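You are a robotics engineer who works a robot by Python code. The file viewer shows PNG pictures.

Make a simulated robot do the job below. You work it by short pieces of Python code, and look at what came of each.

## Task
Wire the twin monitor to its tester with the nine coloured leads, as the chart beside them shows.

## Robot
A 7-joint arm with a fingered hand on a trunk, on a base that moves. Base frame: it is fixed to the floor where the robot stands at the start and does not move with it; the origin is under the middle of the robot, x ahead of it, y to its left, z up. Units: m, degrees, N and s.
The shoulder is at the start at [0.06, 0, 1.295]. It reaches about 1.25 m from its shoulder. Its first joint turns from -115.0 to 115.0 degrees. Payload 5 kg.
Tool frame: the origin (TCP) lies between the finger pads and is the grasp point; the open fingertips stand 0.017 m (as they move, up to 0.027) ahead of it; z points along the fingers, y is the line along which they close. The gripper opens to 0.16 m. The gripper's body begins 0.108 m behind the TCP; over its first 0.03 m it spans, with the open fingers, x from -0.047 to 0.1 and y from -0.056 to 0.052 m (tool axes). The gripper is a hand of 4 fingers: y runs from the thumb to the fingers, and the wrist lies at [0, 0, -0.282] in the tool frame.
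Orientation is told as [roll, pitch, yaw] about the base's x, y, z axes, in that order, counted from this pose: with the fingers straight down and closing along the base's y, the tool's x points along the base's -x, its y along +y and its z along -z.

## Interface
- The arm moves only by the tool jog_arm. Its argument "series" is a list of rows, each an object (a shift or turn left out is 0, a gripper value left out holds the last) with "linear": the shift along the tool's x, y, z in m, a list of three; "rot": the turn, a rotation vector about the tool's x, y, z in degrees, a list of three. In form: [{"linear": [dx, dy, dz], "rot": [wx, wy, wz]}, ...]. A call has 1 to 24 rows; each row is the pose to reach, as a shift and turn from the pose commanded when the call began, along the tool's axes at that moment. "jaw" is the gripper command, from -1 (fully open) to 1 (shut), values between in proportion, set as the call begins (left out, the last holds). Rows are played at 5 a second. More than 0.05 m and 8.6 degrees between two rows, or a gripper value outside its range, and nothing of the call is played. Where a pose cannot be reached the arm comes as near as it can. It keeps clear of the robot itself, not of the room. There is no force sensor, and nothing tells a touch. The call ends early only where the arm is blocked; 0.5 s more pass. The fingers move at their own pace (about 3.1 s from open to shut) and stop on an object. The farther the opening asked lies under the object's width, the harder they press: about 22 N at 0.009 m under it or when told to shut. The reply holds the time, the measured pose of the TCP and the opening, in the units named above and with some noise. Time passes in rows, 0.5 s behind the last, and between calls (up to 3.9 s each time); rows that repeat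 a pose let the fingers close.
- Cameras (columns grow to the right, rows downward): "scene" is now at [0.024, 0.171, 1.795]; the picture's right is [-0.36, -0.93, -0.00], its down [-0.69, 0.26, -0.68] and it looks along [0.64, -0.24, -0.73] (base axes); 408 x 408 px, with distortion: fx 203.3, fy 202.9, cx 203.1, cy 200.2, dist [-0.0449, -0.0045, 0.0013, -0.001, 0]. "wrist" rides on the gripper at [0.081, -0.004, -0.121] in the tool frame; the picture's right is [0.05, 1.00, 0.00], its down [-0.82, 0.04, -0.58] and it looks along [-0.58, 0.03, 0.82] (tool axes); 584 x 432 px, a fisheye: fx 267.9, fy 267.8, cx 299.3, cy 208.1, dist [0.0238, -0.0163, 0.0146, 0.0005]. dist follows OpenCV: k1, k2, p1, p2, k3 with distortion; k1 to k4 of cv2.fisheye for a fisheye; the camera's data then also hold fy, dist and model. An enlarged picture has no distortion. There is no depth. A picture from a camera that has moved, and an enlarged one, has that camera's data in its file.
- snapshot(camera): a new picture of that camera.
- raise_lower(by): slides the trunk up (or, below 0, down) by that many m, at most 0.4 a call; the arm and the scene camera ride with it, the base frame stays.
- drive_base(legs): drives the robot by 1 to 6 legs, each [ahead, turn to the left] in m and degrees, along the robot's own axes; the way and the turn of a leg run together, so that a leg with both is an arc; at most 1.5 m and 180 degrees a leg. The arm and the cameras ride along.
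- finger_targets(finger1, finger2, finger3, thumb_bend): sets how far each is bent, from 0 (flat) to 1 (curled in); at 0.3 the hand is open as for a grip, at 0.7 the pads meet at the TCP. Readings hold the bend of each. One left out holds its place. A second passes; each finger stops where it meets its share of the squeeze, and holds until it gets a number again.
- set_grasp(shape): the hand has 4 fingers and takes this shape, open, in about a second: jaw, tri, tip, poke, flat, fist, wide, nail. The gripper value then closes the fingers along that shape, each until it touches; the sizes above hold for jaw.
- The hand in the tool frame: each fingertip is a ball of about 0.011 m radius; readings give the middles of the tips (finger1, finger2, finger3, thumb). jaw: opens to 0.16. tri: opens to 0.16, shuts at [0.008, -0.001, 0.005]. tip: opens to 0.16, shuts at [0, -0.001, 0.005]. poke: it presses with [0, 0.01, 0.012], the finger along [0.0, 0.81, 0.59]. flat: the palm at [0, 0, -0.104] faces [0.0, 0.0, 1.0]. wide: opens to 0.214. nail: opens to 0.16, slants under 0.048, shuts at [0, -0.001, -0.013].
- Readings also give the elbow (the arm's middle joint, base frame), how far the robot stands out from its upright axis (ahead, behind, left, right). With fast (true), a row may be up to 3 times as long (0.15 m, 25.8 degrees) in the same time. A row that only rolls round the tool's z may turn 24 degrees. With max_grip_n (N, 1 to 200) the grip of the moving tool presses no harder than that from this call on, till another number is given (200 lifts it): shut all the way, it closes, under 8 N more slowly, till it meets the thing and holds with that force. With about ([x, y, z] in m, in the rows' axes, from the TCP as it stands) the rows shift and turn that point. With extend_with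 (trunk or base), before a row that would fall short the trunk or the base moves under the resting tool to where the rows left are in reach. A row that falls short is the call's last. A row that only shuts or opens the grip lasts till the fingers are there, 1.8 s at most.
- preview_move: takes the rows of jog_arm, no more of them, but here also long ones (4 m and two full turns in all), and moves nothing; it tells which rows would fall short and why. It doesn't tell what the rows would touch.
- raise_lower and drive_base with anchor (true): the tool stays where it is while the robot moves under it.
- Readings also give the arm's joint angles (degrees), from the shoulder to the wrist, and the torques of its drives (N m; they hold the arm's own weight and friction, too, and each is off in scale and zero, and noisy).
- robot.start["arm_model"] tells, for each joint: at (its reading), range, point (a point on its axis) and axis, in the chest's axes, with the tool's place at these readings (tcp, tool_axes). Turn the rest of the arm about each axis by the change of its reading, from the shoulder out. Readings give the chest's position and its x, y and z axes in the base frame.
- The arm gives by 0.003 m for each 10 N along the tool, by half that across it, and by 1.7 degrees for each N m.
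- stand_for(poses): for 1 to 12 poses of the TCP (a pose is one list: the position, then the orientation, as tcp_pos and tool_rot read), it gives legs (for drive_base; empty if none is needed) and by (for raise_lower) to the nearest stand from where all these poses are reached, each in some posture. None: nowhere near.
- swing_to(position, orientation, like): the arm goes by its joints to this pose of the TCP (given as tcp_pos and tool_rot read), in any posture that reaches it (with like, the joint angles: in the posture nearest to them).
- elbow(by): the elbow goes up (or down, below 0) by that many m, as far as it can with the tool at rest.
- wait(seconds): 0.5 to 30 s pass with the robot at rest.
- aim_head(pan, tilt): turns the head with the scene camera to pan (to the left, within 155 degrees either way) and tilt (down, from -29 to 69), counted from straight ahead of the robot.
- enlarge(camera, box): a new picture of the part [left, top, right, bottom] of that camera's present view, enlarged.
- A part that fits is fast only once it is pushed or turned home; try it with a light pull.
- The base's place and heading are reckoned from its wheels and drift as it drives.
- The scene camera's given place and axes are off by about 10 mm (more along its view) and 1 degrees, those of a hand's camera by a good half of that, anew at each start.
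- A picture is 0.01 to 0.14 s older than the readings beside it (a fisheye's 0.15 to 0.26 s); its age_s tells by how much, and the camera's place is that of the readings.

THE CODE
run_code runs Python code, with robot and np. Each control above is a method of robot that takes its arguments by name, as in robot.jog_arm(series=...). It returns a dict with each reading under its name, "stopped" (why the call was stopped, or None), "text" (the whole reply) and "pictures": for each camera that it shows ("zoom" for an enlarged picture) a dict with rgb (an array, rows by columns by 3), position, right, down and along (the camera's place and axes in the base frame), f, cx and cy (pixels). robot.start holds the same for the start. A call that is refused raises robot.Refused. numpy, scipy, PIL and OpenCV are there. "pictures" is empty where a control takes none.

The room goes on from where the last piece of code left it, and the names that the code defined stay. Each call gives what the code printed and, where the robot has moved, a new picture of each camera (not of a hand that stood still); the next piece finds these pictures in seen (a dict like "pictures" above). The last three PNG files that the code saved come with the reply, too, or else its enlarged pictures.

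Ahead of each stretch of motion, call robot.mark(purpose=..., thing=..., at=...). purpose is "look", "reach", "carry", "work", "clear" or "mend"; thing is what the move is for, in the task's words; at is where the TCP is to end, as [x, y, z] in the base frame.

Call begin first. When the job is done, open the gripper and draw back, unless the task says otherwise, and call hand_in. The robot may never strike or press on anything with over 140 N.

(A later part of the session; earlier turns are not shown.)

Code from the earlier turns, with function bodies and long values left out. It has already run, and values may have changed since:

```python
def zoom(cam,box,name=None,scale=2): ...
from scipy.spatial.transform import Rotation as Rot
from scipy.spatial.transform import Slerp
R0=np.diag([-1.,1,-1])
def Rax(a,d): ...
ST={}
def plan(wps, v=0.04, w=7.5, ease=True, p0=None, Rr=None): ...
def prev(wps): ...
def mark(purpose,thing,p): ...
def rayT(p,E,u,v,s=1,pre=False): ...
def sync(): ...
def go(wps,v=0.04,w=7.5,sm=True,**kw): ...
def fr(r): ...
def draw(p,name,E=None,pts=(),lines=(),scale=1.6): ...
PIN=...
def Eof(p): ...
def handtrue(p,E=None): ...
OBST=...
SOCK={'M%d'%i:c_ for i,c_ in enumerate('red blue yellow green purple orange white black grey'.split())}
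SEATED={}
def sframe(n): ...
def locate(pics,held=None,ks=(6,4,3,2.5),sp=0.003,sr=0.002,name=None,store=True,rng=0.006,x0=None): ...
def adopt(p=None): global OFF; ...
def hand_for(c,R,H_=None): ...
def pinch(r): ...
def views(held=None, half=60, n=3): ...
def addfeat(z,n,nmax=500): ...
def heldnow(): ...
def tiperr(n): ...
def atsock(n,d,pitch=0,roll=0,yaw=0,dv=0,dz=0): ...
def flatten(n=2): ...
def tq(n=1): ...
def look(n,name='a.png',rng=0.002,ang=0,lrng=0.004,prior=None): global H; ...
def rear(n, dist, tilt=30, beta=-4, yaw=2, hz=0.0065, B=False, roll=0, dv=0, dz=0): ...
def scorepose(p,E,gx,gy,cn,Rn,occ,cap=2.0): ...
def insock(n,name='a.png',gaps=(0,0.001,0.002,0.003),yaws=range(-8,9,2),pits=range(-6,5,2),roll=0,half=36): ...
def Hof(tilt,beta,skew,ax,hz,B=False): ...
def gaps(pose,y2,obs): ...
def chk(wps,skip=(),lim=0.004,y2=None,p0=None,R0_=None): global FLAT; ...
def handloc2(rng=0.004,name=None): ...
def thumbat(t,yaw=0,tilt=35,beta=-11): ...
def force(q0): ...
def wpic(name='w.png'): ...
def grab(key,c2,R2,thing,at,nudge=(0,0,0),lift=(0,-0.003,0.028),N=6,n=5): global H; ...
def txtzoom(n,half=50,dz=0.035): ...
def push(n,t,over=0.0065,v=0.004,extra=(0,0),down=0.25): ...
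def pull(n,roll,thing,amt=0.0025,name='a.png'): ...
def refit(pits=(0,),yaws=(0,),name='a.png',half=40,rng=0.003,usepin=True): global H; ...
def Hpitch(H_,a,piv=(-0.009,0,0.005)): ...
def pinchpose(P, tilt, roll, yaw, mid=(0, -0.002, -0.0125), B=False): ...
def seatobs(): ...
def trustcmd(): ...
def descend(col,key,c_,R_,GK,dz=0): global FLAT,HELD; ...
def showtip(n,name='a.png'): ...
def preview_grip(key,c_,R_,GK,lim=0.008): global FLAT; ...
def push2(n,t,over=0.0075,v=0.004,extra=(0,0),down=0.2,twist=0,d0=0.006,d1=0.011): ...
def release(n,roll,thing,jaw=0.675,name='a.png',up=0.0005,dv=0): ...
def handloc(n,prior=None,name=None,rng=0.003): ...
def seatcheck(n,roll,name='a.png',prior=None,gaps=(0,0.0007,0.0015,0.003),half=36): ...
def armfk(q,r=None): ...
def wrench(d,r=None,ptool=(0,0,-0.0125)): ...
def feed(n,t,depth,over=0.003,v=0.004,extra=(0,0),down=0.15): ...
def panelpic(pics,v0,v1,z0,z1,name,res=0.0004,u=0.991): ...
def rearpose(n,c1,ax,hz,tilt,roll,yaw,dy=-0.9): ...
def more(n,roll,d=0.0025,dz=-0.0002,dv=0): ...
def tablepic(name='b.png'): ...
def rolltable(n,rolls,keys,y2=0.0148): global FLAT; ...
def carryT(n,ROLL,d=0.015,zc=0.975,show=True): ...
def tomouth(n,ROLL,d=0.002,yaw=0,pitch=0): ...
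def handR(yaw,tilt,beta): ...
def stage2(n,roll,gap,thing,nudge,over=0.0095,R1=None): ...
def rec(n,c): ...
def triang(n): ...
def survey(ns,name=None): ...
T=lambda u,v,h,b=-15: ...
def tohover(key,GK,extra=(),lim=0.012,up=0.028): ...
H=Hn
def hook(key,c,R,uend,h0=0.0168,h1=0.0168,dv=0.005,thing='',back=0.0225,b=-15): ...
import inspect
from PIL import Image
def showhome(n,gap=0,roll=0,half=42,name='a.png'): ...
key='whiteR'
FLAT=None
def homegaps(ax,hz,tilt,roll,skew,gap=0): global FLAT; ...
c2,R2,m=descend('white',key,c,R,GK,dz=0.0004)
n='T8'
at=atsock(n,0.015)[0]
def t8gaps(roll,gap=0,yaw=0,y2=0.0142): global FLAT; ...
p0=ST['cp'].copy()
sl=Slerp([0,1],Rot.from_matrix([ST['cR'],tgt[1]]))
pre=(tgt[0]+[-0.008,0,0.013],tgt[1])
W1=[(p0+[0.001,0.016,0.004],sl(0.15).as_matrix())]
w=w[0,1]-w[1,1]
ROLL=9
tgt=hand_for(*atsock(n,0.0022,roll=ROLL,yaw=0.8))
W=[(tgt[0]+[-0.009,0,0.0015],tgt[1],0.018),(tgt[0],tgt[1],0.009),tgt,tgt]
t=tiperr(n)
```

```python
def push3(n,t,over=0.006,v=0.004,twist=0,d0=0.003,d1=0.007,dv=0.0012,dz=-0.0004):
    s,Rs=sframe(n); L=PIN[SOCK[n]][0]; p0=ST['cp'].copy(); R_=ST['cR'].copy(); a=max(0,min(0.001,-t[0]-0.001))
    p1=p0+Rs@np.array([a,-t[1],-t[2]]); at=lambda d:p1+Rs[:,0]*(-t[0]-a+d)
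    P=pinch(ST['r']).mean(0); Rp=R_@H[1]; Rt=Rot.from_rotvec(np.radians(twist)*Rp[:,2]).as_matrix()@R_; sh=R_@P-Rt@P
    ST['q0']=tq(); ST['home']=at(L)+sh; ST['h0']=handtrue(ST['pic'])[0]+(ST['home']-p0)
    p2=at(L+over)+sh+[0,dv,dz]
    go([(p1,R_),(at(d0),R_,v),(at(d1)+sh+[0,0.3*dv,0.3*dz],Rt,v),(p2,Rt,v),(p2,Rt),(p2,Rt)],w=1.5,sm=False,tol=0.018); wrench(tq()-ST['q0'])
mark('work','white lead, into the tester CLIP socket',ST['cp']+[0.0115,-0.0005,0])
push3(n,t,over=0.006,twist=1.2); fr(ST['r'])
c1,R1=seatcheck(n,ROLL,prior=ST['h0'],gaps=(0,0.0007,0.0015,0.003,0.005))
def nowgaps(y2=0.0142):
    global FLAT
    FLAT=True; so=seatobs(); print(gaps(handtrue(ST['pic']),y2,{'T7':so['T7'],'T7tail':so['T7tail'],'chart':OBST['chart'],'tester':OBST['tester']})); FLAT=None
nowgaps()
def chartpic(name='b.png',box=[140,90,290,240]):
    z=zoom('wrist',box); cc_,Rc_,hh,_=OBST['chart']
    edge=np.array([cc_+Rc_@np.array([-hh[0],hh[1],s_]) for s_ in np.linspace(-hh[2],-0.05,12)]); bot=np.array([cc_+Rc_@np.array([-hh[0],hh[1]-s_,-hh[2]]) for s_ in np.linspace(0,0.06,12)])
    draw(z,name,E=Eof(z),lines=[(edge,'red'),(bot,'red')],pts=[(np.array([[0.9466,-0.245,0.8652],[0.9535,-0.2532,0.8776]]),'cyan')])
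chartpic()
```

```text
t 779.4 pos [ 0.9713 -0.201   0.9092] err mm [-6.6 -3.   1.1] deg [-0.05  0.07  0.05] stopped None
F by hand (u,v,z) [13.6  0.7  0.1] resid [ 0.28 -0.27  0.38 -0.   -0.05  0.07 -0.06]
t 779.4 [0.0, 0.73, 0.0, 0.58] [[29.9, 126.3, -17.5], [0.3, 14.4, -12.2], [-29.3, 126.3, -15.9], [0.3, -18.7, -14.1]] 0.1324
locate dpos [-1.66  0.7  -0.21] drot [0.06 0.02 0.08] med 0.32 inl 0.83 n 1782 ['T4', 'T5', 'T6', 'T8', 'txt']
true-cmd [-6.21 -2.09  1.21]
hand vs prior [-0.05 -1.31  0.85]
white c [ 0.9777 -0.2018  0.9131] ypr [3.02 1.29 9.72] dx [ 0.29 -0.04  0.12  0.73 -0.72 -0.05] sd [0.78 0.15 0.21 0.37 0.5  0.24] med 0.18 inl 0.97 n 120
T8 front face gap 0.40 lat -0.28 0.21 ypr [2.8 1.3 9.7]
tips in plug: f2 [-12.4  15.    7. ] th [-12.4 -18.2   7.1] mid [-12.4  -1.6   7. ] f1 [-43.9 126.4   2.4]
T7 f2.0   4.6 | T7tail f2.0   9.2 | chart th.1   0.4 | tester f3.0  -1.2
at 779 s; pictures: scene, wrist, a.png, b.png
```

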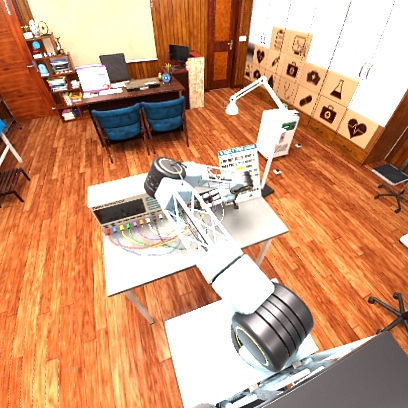

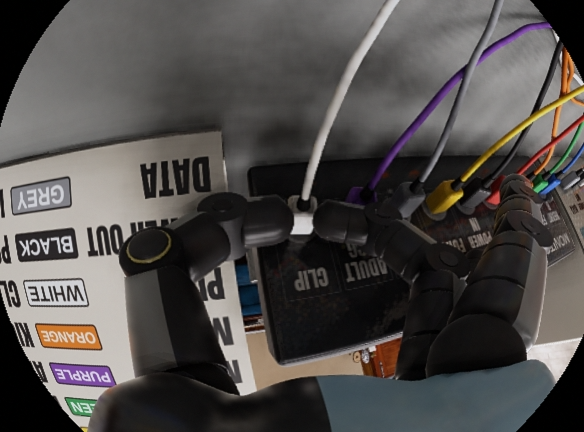

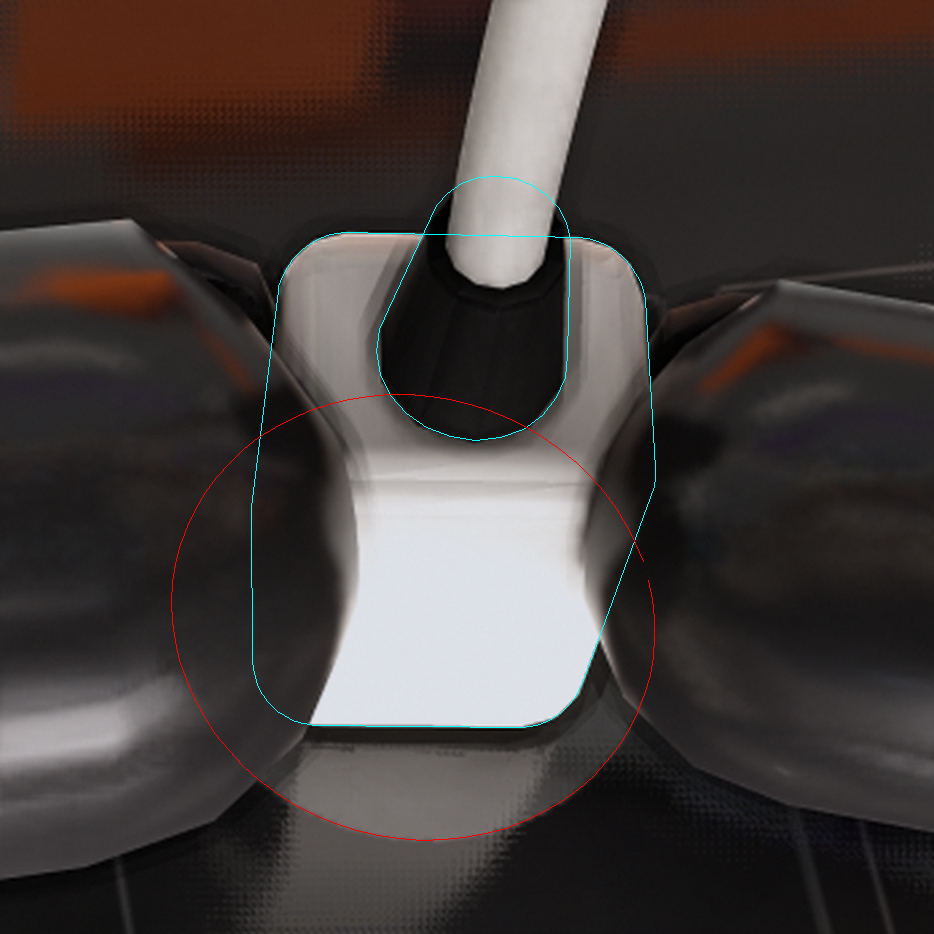

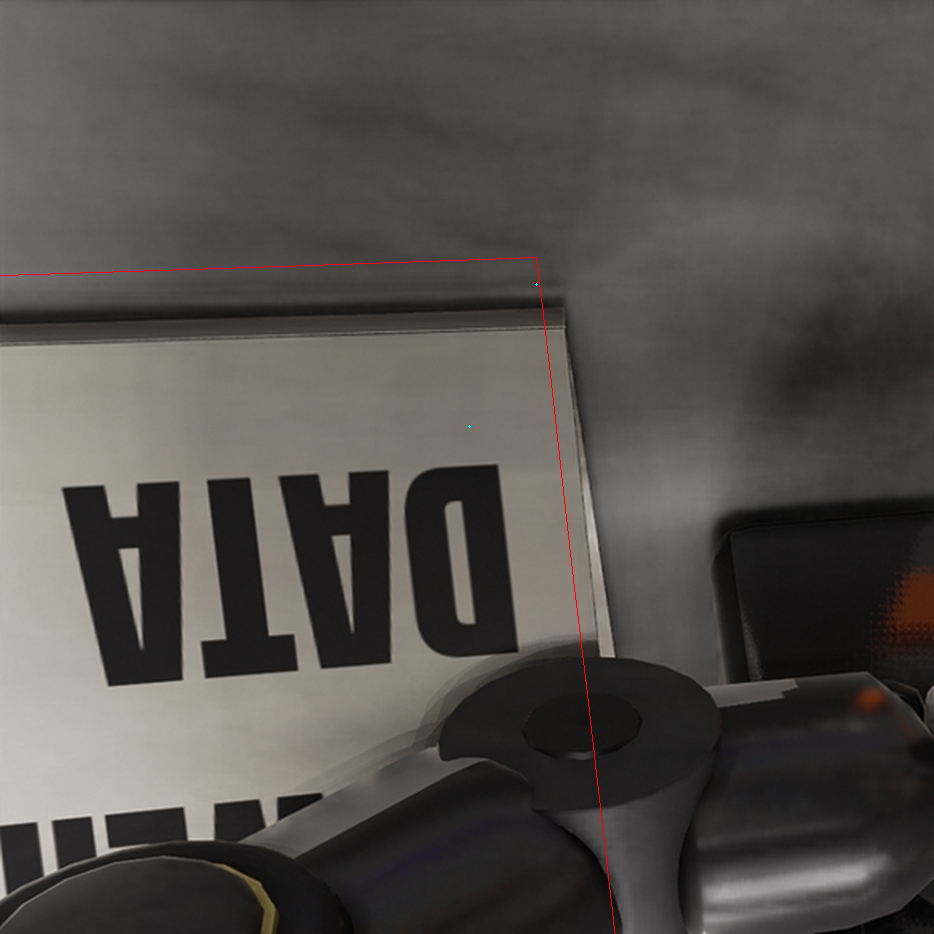

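```python
z=zoom('wrist',[140,90,290,240]); o,d=rayT(z,Eof(z),563,330,1.6); X=o+d*(0.8652-o[2])/d[2]; print('chart corner now',X.round(4),'shift mm',((X-[0.9466,-0.245,0.8652])*1000).round(1))
c1,R1=pull(n,9.7,'white lead at the tester CLIP socket',amt=0.0042); wrench(tq()-ST['q0'])
chartpic()
```

```text
chart corner now [ 0.9532 -0.2432  0.8652] shift mm [6.6 1.8 0. ]
t 780.5 pos [ 0.969  -0.1998  0.9084] err mm [ 1.5 -0.6 -0.3] deg [0.15 0.05 0.15] stopped None
dtorque [ 0.58  2.78  0.26  2.86 -1.83 -0.44 -0.03] F ~ -4.3 / 1.7 N
locate dpos [-1.09  0.17  0.37] drot [ 0.04 -0.06  0.06] med 0.35 inl 0.81 n 1890 ['T4', 'T5', 'T6', 'T8', 'txt']
true-cmd [ 2.58 -0.35  0.58]
hand vs prior [-1.62  0.69 -0.02]
white c [ 0.9774 -0.2015  0.9126] ypr [ 2.01 -0.58  9.74] dx [ 0.01 -0.02  0.19  0.04 -0.6  -0.08] sd [0.72 0.15 0.21 0.41 0.5  0.23] med 0.26 inl 0.95 n 131
T8 front face gap 0.69 lat -0.20 0.14 ypr [ 1.8 -0.6  9.7]
tips in plug: f2 [-13.7  15.3   7.9] th [-12.9 -18.9   8.6] mid [-13.3  -1.8   8.2] f1 [-46.8 126.3   4.7]
F by hand (u,v,z) [-6.2  0.6 -0.2] resid [-0.31  0.44 -0.62 -0.25 -0.35 -0.3  -0.03]
at 781 s; pictures: scene, wrist, a.png, b.png
```

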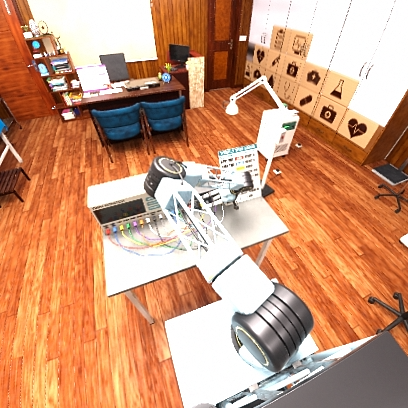

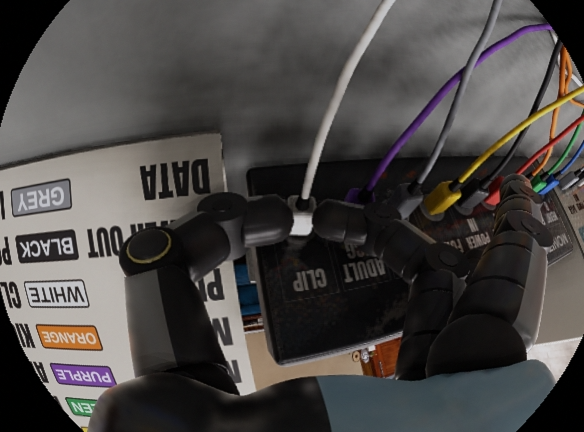

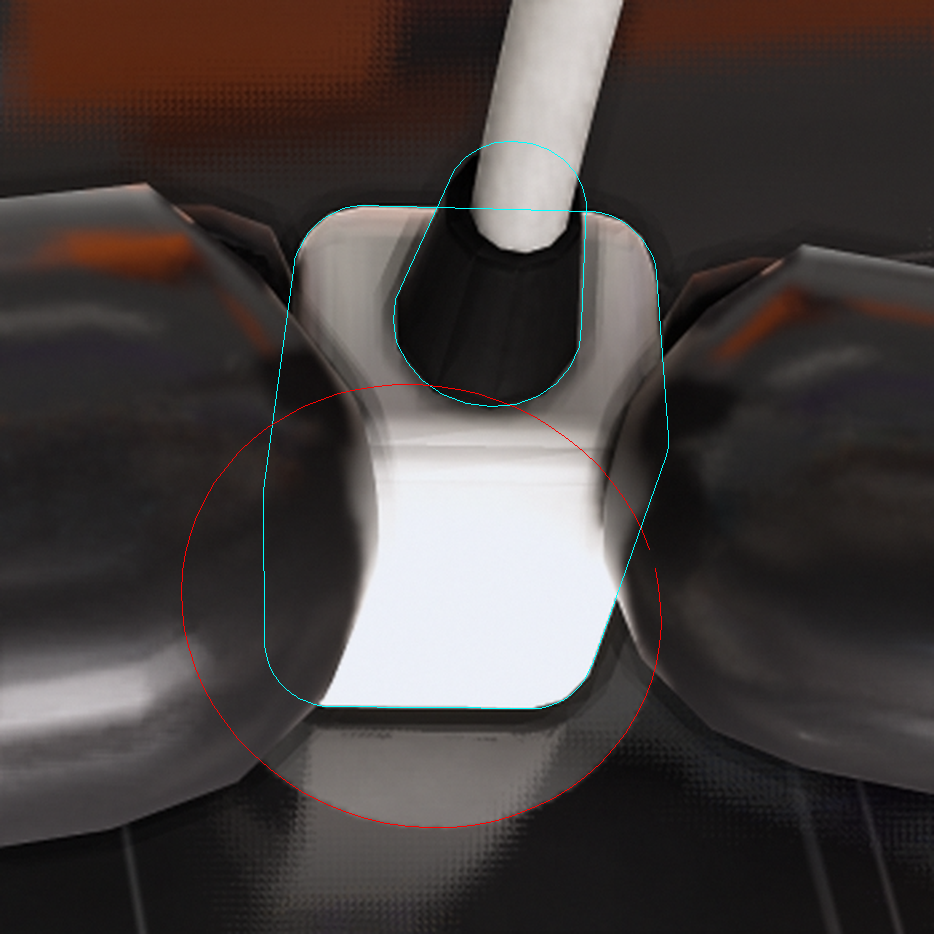

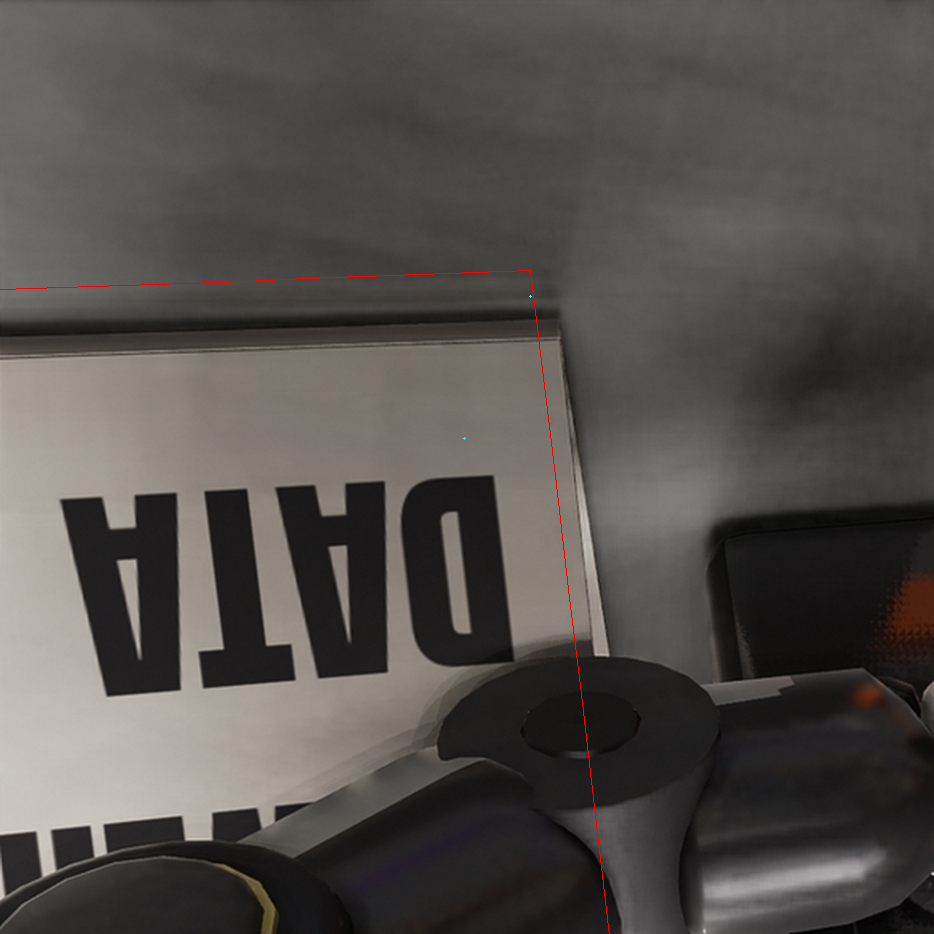

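```python
OBST['chart']=(OBST['chart'][0]+[0.005,0.0015,0],)+tuple(OBST['chart'][1:])
hp0=handtrue(ST['pic'])[0].copy(); pn=ST['cp']+[0.0018,-0.0003,0.0008]; R_=ST['cR'].copy()
up=pn+[-0.009,-0.003,0.021]
mark('clear','white lead',up)
W=[(pn,R_),(pn+[0,0,0.0005],R_),(pn+[-0.001,-0.0005,0.003],R_),(pn+[-0.003,-0.001,0.009],R_),(up,R_,0.02),(up,R_)]
go(W,sm=False,jaw=0.77); fr(ST['r'])
c1,R1=seatcheck(n,9.7,prior=up,gaps=(0,0.0007,0.0015)); SEATED[n]=(c1,R1); rec(n,c1)
survey(['T7','T6','T5','T4'])
for k in ('T7','T6','T5','T4'): triang(k)
```

```text
t 782.1 pos [ 0.9589 -0.205   0.931 ] err mm [-1.3 -2.6  0.5] deg [0.04 0.09 0.06] stopped None
t 782.1 [0.01, 0.71, 0.01, 0.56] [[30.4, 124.0, -15.0], [-0.5, 20.1, -12.9], [-29.9, 125.3, -15.1], [-0.6, -21.0, -13.6]] 0.0188
locate dpos [-1.45  1.67 -0.75] drot [ 0.07 -0.05  0.08] med 0.28 inl 0.86 n 1865 ['T4', 'T5', 'T6', 'T7', 'T8', 'txt']
true-cmd [-0.64 -0.74  0.22]
hand vs prior [-0.64 -0.74  0.22]
white c [ 0.9775 -0.2013  0.9123] ypr [ 1.52 -1.34  9.15] dx [ 0.91 -0.04  0.16 -0.55 -2.42 -0.27] sd [0.36 0.05 0.13 0.37 0.34 0.13] med 0.16 inl 1.00 n 242
T8 front face gap 0.58 lat -0.15 0.01 ypr [ 1.3 -1.3  9.2]
tips in plug: f2 [-23.5  20.8  31.8] th [-22.  -20.3  30.1] mid [-22.8   0.2  30.9] f1 [-56.7 123.8  26.2]
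purple c [ 0.9767 -0.1652  0.9127] ypr [ 0.81 -0.73 15.72] dx [ 0.26 -0.07  0.4  -0.05 -0.81 -0.16] sd [0.31 0.07 0.19 0.49 0.51 0.2 ] med 0.22 inl 0.98 n 207
T7 front face gap 1.24 lat -0.26 0.27 ypr [ 0.6 -0.7 15.7]
grey c [ 0.9768 -0.1292  0.9119] ypr [ 0.5  -3.38  0.21] dx [ 0.48 -0.26  0.42  0.15 -1.39 -1.68] sd [0.24 0.12 0.11 0.41 0.22 0.26] med 0.20 inl 0.98 n 280
T6 front face gap 1.02 lat -0.26 0.19 ypr [ 0.3 -3.4  0.2]
yellow c [ 0.9764 -0.0936  0.913 ] ypr [ 0.56 -0.19 -2.81] dx [ 0.22 -0.63  0.51  0.5  -1.11 -1.69] sd [0.31 0.16 0.1  0.38 0.23 0.44] med 0.20 inl 0.98 n 285
T5 front face gap 1.25 lat -0.69 0.49 ypr [ 0.4 -0.2 -2.8]
black c [ 0.9775 -0.0569  0.9126] ypr [ 0.05 -0.64 21.39] dx [ 0.59 -0.06  0.22  0.25 -1.   -0.83] sd [0.3  0.19 0.2  0.59 0.35 0.36] med 0.32 inl 0.78 n 291
T4 front face gap 0.11 lat -0.11 0.13 ypr [-0.1 -0.6 21.4]
T7 views 3 gap 1.49 (sd 1.04) centre lat -0.70 0.06
T6 views 5 gap 0.26 (sd 0.19) centre lat 0.26 -1.12
T5 views 3 gap 0.18 (sd 0.21) centre lat 0.23 -0.29
T4 views 5 gap 0.16 (sd 0.24) centre lat -0.26 0.04
at 782 s; pictures: scene, wrist, a.png
```

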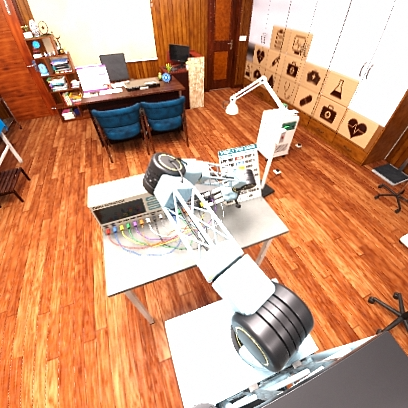

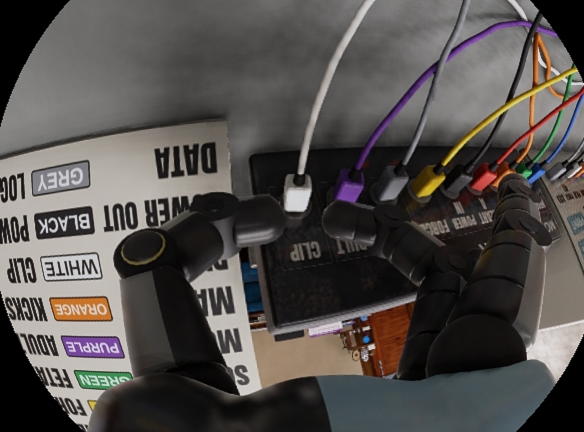

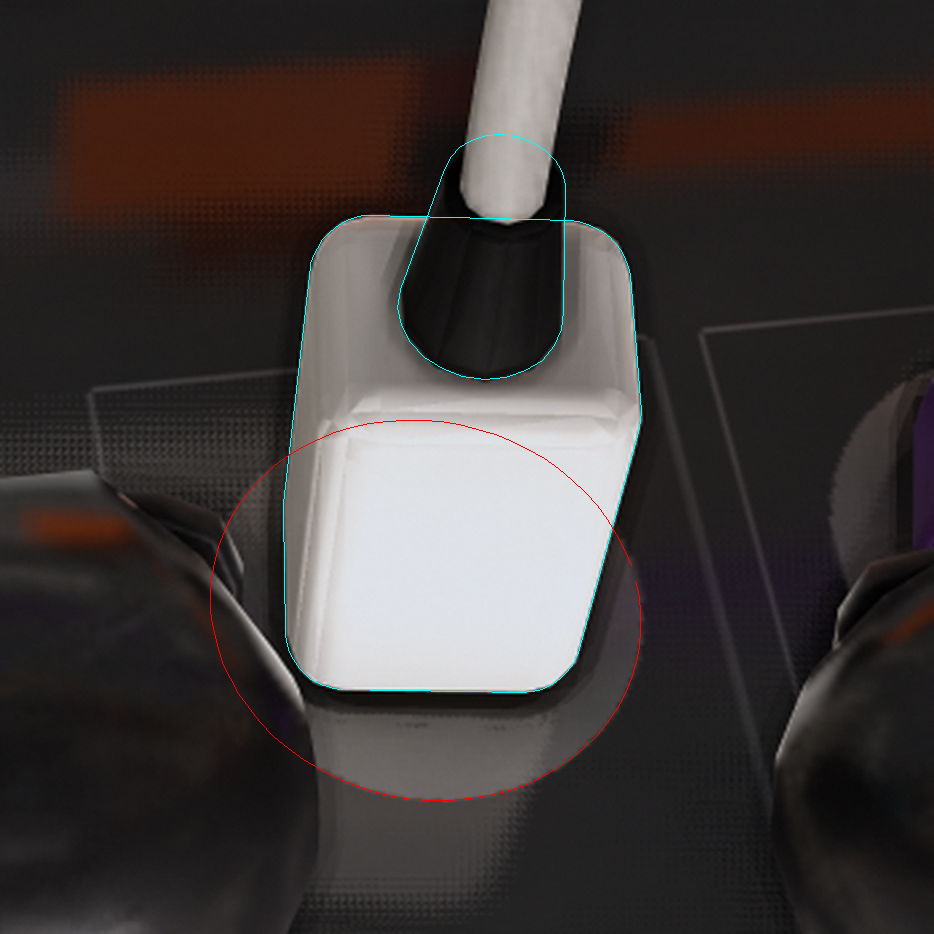

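```python
adopt(); p0=ST['cp'].copy(); R_=ST['cR'].copy()
Rq=Rax('y',-22)@R0; q1=(np.array([0.925,-0.095,0.985]),Rq); sl=Slerp([0,1],Rot.from_matrix([R_,Rq]))
W=[(p0+[-0.012,0.006,0.02],sl(0.1).as_matrix()),(np.array([0.93,-0.16,0.975]),sl(0.5).as_matrix()),q1,q1]
print(prev(W)[:22]); chk(W,y2=0.035,lim=0.02)
mark('clear','white lead',q1[0])
go(W,v=0.03,w=6,jaw=0.5); fr(ST['r'])
handloc('T6',rng=0.005)
survey(['T7','T8','T6','T5','T4','T3','T2','T1','T0'],name='a.png')
for k in ['T8','T7','T6','T5','T4','T3','T2','T1','T0']: triang(k)
Image.fromarray(ST['pic']['rgb']).resize((1168,864)).save('b.png')
```

```text
every row is in reach

near: {'tester-f3.0': (13.0, 0)} of 25
t 784.2 pos [ 0.9255 -0.0948  0.9865] err mm [0.5 0.2 1.5] deg [ 0.17 -0.08 -0.15] stopped None
t 784.2 [0.02, 0.64, 0.01, 0.5] [[30.4, 124.0, -15.0], [-0.1, 30.2, -11.4], [-29.9, 125.3, -15.1], [0.5, -33.2, -14.5]] 0.0377
locate dpos [-3.05  1.26  1.18] drot [-0.18 -0.01 -0.04] med 0.23 inl 0.94 n 2050 ['T2', 'T3', 'T4', 'T5', 'T6', 'T7', 'T8', 'txt']
true-cmd [-1.1  -0.8   3.26]
purple c [ 0.977  -0.1648  0.9127] ypr [ 0.57 -1.24 15.6 ] dx [ 0.52  0.37  0.48 -0.17 -2.75  2.21] sd [0.34 0.13 0.18 0.58 0.34 0.28] med 0.21 inl 1.00 n 228
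T7 front face gap 0.96 lat 0.16 0.37 ypr [ 0.4 -1.2 15.6]
white c [ 0.977  -0.2011  0.9127] ypr [ 1.85 -1.13  9.06] dx [ 0.41  0.33  0.43 -0.11 -2.83  2.14] sd [0.31 0.15 0.17 0.59 0.32 0.3 ] med 0.16 inl 1.00 n 238
T8 front face gap 1.07 lat 0.10 0.36 ypr [ 1.7 -1.1  9.1]
grey c [ 0.9772 -0.1288  0.9116] ypr [ 0.75 -3.68  0.02] dx [ 0.89  0.22  0.18  0.06 -2.68  0.57] sd [0.44 0.06 0.28 0.45 0.65 0.19] med 0.19 inl 1.00 n 226
T6 front face gap 0.60 lat 0.18 -0.07 ypr [ 0.6 -3.7  0. ]
yellow c [ 0.9772 -0.0926  0.9126] ypr [-0.13 -0.57 -3.48] dx [ 1.   -0.    0.38 -0.18 -2.55 -0.47] sd [0.53 0.08 0.24 0.48 0.62 0.19] med 0.17 inl 1.00 n 220
T5 front face gap 0.49 lat 0.11 0.19 ypr [-0.3 -0.6 -3.5]
black c [ 0.9776 -0.0568  0.9124] ypr [ 0.54 -1.35 21.57] dx [ 0.04  0.17  0.15  0.44 -0.2   0.46] sd [0.5  0.09 0.34 0.59 0.74 0.27] med 0.37 inl 0.94 n 222
T4 front face gap -0.03 lat 0.08 0.09 ypr [ 0.4 -1.4 21.6]
red c [ 0.9772 -0.0208  0.9128] ypr [ 0.1  -0.05 21.52] dx [ 0.42  0.05  0.29 -0.31 -2.3  -0.25] sd [0.52 0.07 0.26 0.45 0.69 0.18] med 0.11 inl 1.00 n 225
T3 front face gap 0.27 lat -0.03 0.26 ypr [-0.1 -0.  21.5]
orange c [0.9768 0.0149 0.9126] ypr [ 0.63 -0.76 20.34] dx [ 0.96  0.03  0.35  0.53 -3.13 -0.51] sd [0.41 0.09 0.25 0.47 0.61 0.22] med 0.09 inl 1.00 n 232
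T2 front face gap 0.53 lat -0.12 0.20 ypr [ 0.4 -0.8 20.3]
green c [0.9761 0.0505 0.9132] ypr [ 0.63 -0.09  8.48] dx [-0.47 -0.43  0.73  0.13 -2.29 -1.24] sd [0.34 0.16 0.22 0.63 0.41 0.32] med 0.38 inl 1.00 n 239
T1 front face gap 1.13 lat -0.60 0.67 ypr [ 0.4 -0.1  8.5]
blue c [0.9767 0.0869 0.9128] ypr [ 0.22 -0.2   7.83] dx [-0.42 -0.2   0.38  0.32 -0.19  0.06] sd [0.28 0.18 0.19 0.6  0.36 0.34] med 0.14 inl 1.00 n 249
T0 front face gap 0.42 lat -0.25 0.30 ypr [ 0.  -0.2  7.8]
T8 views 2 gap 0.68 (sd 0.31) centre lat -0.51 -0.26
T7 views 4 gap 0.25 (sd 0.26) centre lat -0.21 -0.62
T6 views 6 gap 0.36 (sd 0.17) centre lat 0.21 -1.08
T5 views 4 gap 0.16 (sd 0.18) centre lat 0.22 -0.29
T4 views 6 gap 0.16 (sd 0.21) centre lat -0.23 0.03
T3 views 5 gap 0.30 (sd 0.34) centre lat -0.19 0.14
T2 views 4 gap 0.32 (sd 0.42) centre lat -0.29 -0.17
T1 views 3 gap 0.13 (sd 0.51) centre lat -0.02 -0.22
Traceback (most recent call last):
  File "code427", line 9, in <module>
    for k in ['T8','T7','T6','T5','T4','T3','T2','T1','T0']: triang(k)
                                                             ~~~~~~^^^
  File "code344", line 7, in triang
    X=np.linalg.solve(A,b); t=(X-s)@Rs; sd=np.sqrt(np.linalg.inv(A)[0,0])*0.7e-3
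numpy.linalg.LinAlgError: Singular matrix
at 784 s; pictures: scene, wrist, a.png
```

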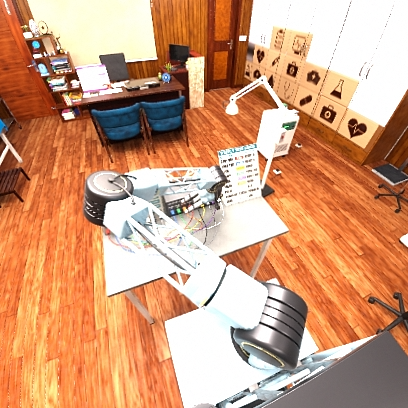

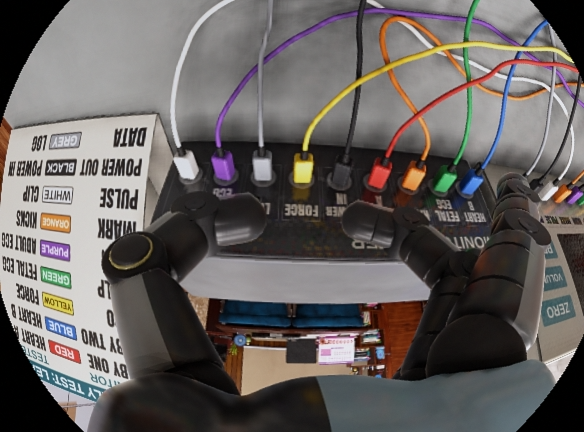

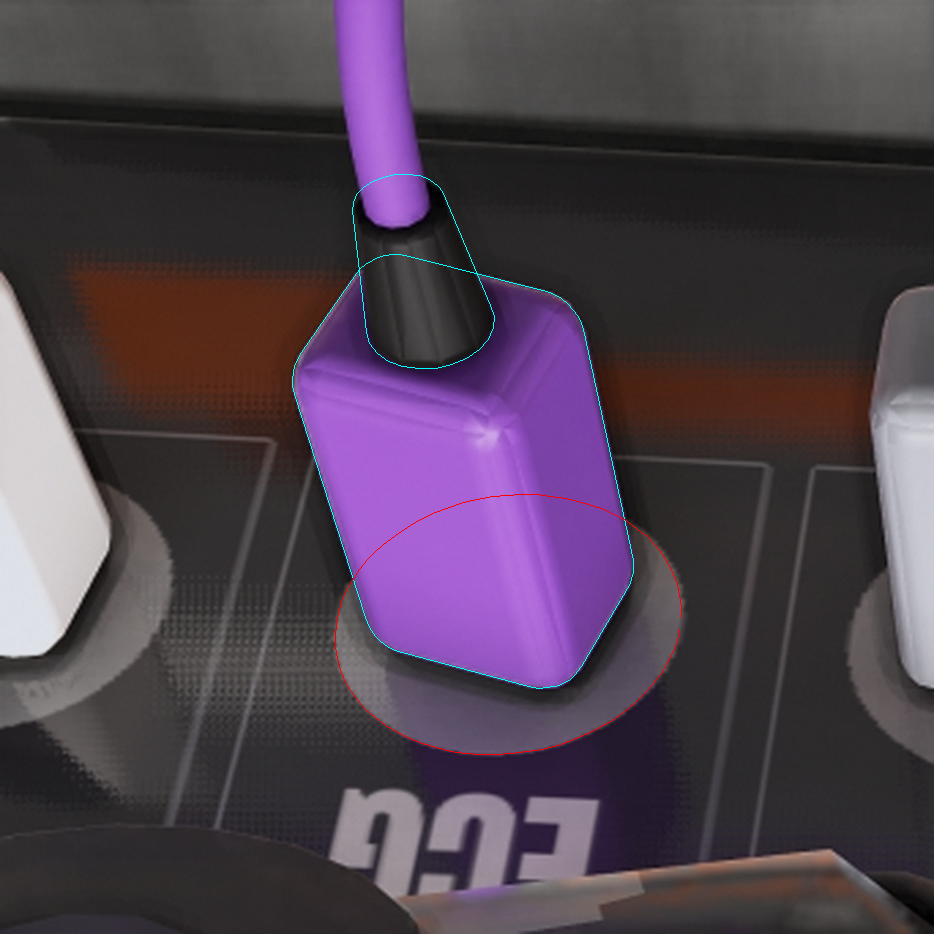

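```python
adopt(); p0=ST['cp'].copy(); R_=ST['cR'].copy()
q2=(np.array([0.83,0.14,1.03]),Rax('z',8)@Rax('y',-22)@R0); sl=Slerp([0,1],Rot.from_matrix([R_,q2[1]]))
W=[(np.array([0.87,-0.02,1.015]),sl(0.35).as_matrix()),q2,q2,q2]
print(prev(W)[:22]); chk(W,y2=0.06,lim=0.04)
mark('clear','the nine leads',q2[0])
go(W,v=0.035,w=6,jaw=-1); fr(ST['r'])
sync(); Image.fromarray(ST['pic']['rgb']).resize((1168,864)).save('b.png')
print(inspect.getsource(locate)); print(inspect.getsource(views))
```

```text
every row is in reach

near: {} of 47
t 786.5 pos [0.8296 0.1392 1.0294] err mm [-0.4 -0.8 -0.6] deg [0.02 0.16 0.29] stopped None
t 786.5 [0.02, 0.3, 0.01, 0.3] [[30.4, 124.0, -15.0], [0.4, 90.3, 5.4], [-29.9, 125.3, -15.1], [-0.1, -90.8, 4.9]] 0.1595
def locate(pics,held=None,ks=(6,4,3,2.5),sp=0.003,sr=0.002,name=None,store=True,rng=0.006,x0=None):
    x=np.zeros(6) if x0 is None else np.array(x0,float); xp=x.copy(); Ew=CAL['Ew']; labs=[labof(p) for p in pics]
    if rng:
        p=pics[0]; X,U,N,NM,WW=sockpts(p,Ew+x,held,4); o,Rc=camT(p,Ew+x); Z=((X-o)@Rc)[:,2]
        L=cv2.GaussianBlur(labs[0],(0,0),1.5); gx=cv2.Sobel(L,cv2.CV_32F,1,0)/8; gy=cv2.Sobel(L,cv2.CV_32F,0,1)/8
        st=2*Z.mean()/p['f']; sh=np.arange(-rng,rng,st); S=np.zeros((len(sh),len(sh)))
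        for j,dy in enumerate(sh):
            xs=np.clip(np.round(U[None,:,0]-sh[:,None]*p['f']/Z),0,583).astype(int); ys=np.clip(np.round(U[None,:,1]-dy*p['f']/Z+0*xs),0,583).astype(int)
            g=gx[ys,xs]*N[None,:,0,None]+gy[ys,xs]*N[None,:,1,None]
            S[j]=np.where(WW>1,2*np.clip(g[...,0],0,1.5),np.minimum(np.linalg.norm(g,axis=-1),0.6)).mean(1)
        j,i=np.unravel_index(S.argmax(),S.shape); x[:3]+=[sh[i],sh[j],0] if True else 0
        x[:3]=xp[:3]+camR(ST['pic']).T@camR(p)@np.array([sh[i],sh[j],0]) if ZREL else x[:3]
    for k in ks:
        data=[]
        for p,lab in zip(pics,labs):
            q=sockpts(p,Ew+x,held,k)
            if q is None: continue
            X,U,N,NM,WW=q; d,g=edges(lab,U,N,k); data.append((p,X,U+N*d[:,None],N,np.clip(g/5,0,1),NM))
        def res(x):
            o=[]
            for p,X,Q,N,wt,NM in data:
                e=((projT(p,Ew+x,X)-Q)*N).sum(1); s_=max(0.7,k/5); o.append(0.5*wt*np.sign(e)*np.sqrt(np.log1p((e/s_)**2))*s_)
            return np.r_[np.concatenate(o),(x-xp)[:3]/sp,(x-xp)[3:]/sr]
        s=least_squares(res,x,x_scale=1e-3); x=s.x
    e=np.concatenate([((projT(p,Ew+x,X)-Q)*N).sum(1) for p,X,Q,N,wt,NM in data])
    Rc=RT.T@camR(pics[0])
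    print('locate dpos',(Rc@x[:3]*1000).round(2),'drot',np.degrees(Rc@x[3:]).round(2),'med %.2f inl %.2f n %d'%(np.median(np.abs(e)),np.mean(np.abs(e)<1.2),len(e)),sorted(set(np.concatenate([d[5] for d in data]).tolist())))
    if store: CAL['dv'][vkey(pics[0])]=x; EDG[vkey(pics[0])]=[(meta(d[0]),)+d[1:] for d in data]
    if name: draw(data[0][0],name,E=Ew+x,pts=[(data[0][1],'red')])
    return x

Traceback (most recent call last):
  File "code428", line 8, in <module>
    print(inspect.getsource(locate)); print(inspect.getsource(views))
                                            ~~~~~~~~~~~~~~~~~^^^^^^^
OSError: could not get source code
at 787 s; pictures: scene, wrist, b.png
```

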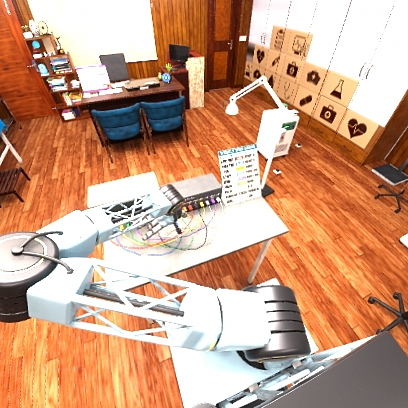

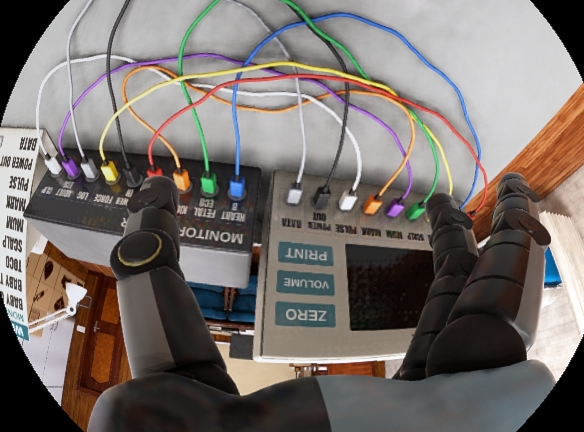

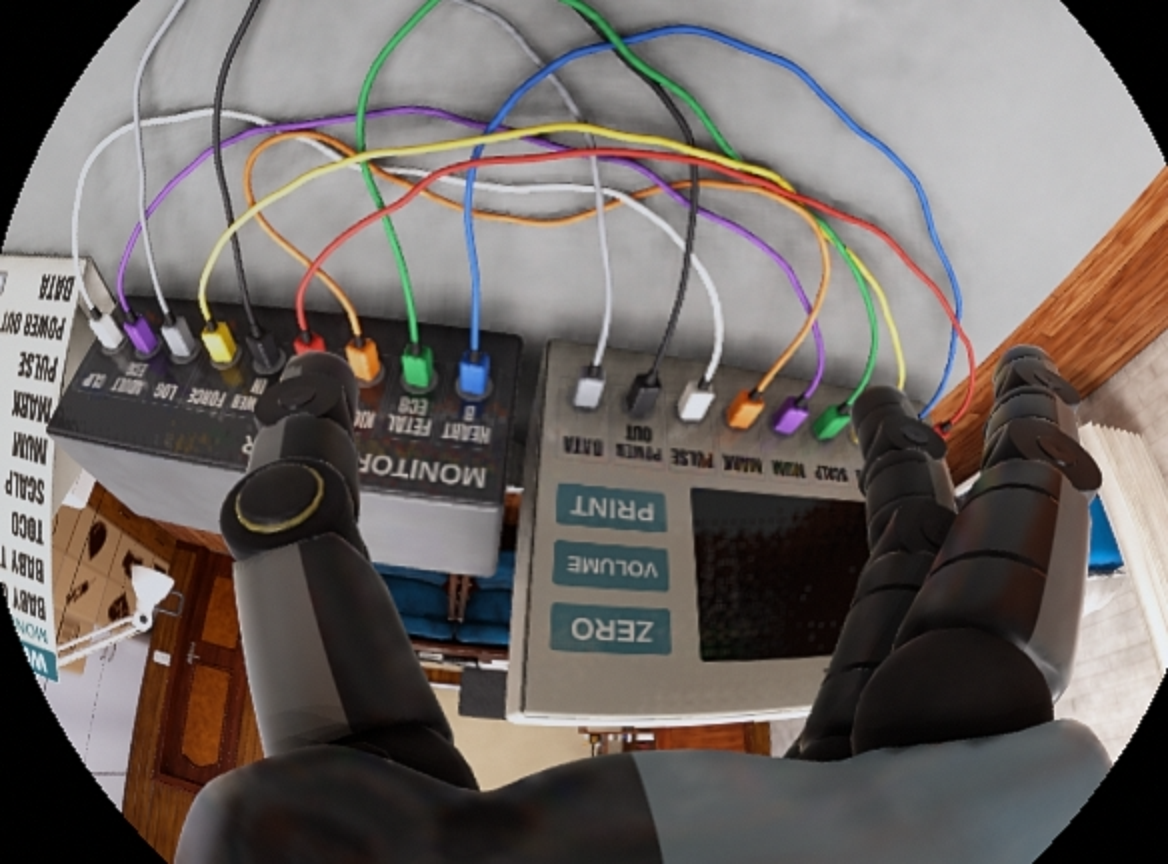

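```python
zoom('scene',[205,138,275,208],'a.png',2.2)
zoom('scene',[88,185,178,275],'b.png',2.2)
z=zoom('wrist',[270,140,500,310]); Image.fromarray(z['rgb']).rotate(180).resize((z['rgb'].shape[1]*2,z['rgb'].shape[0]*2),Image.LANCZOS).save('c.png')
```

```text
at 787 s; pictures: a.png, b.png, c.png
```

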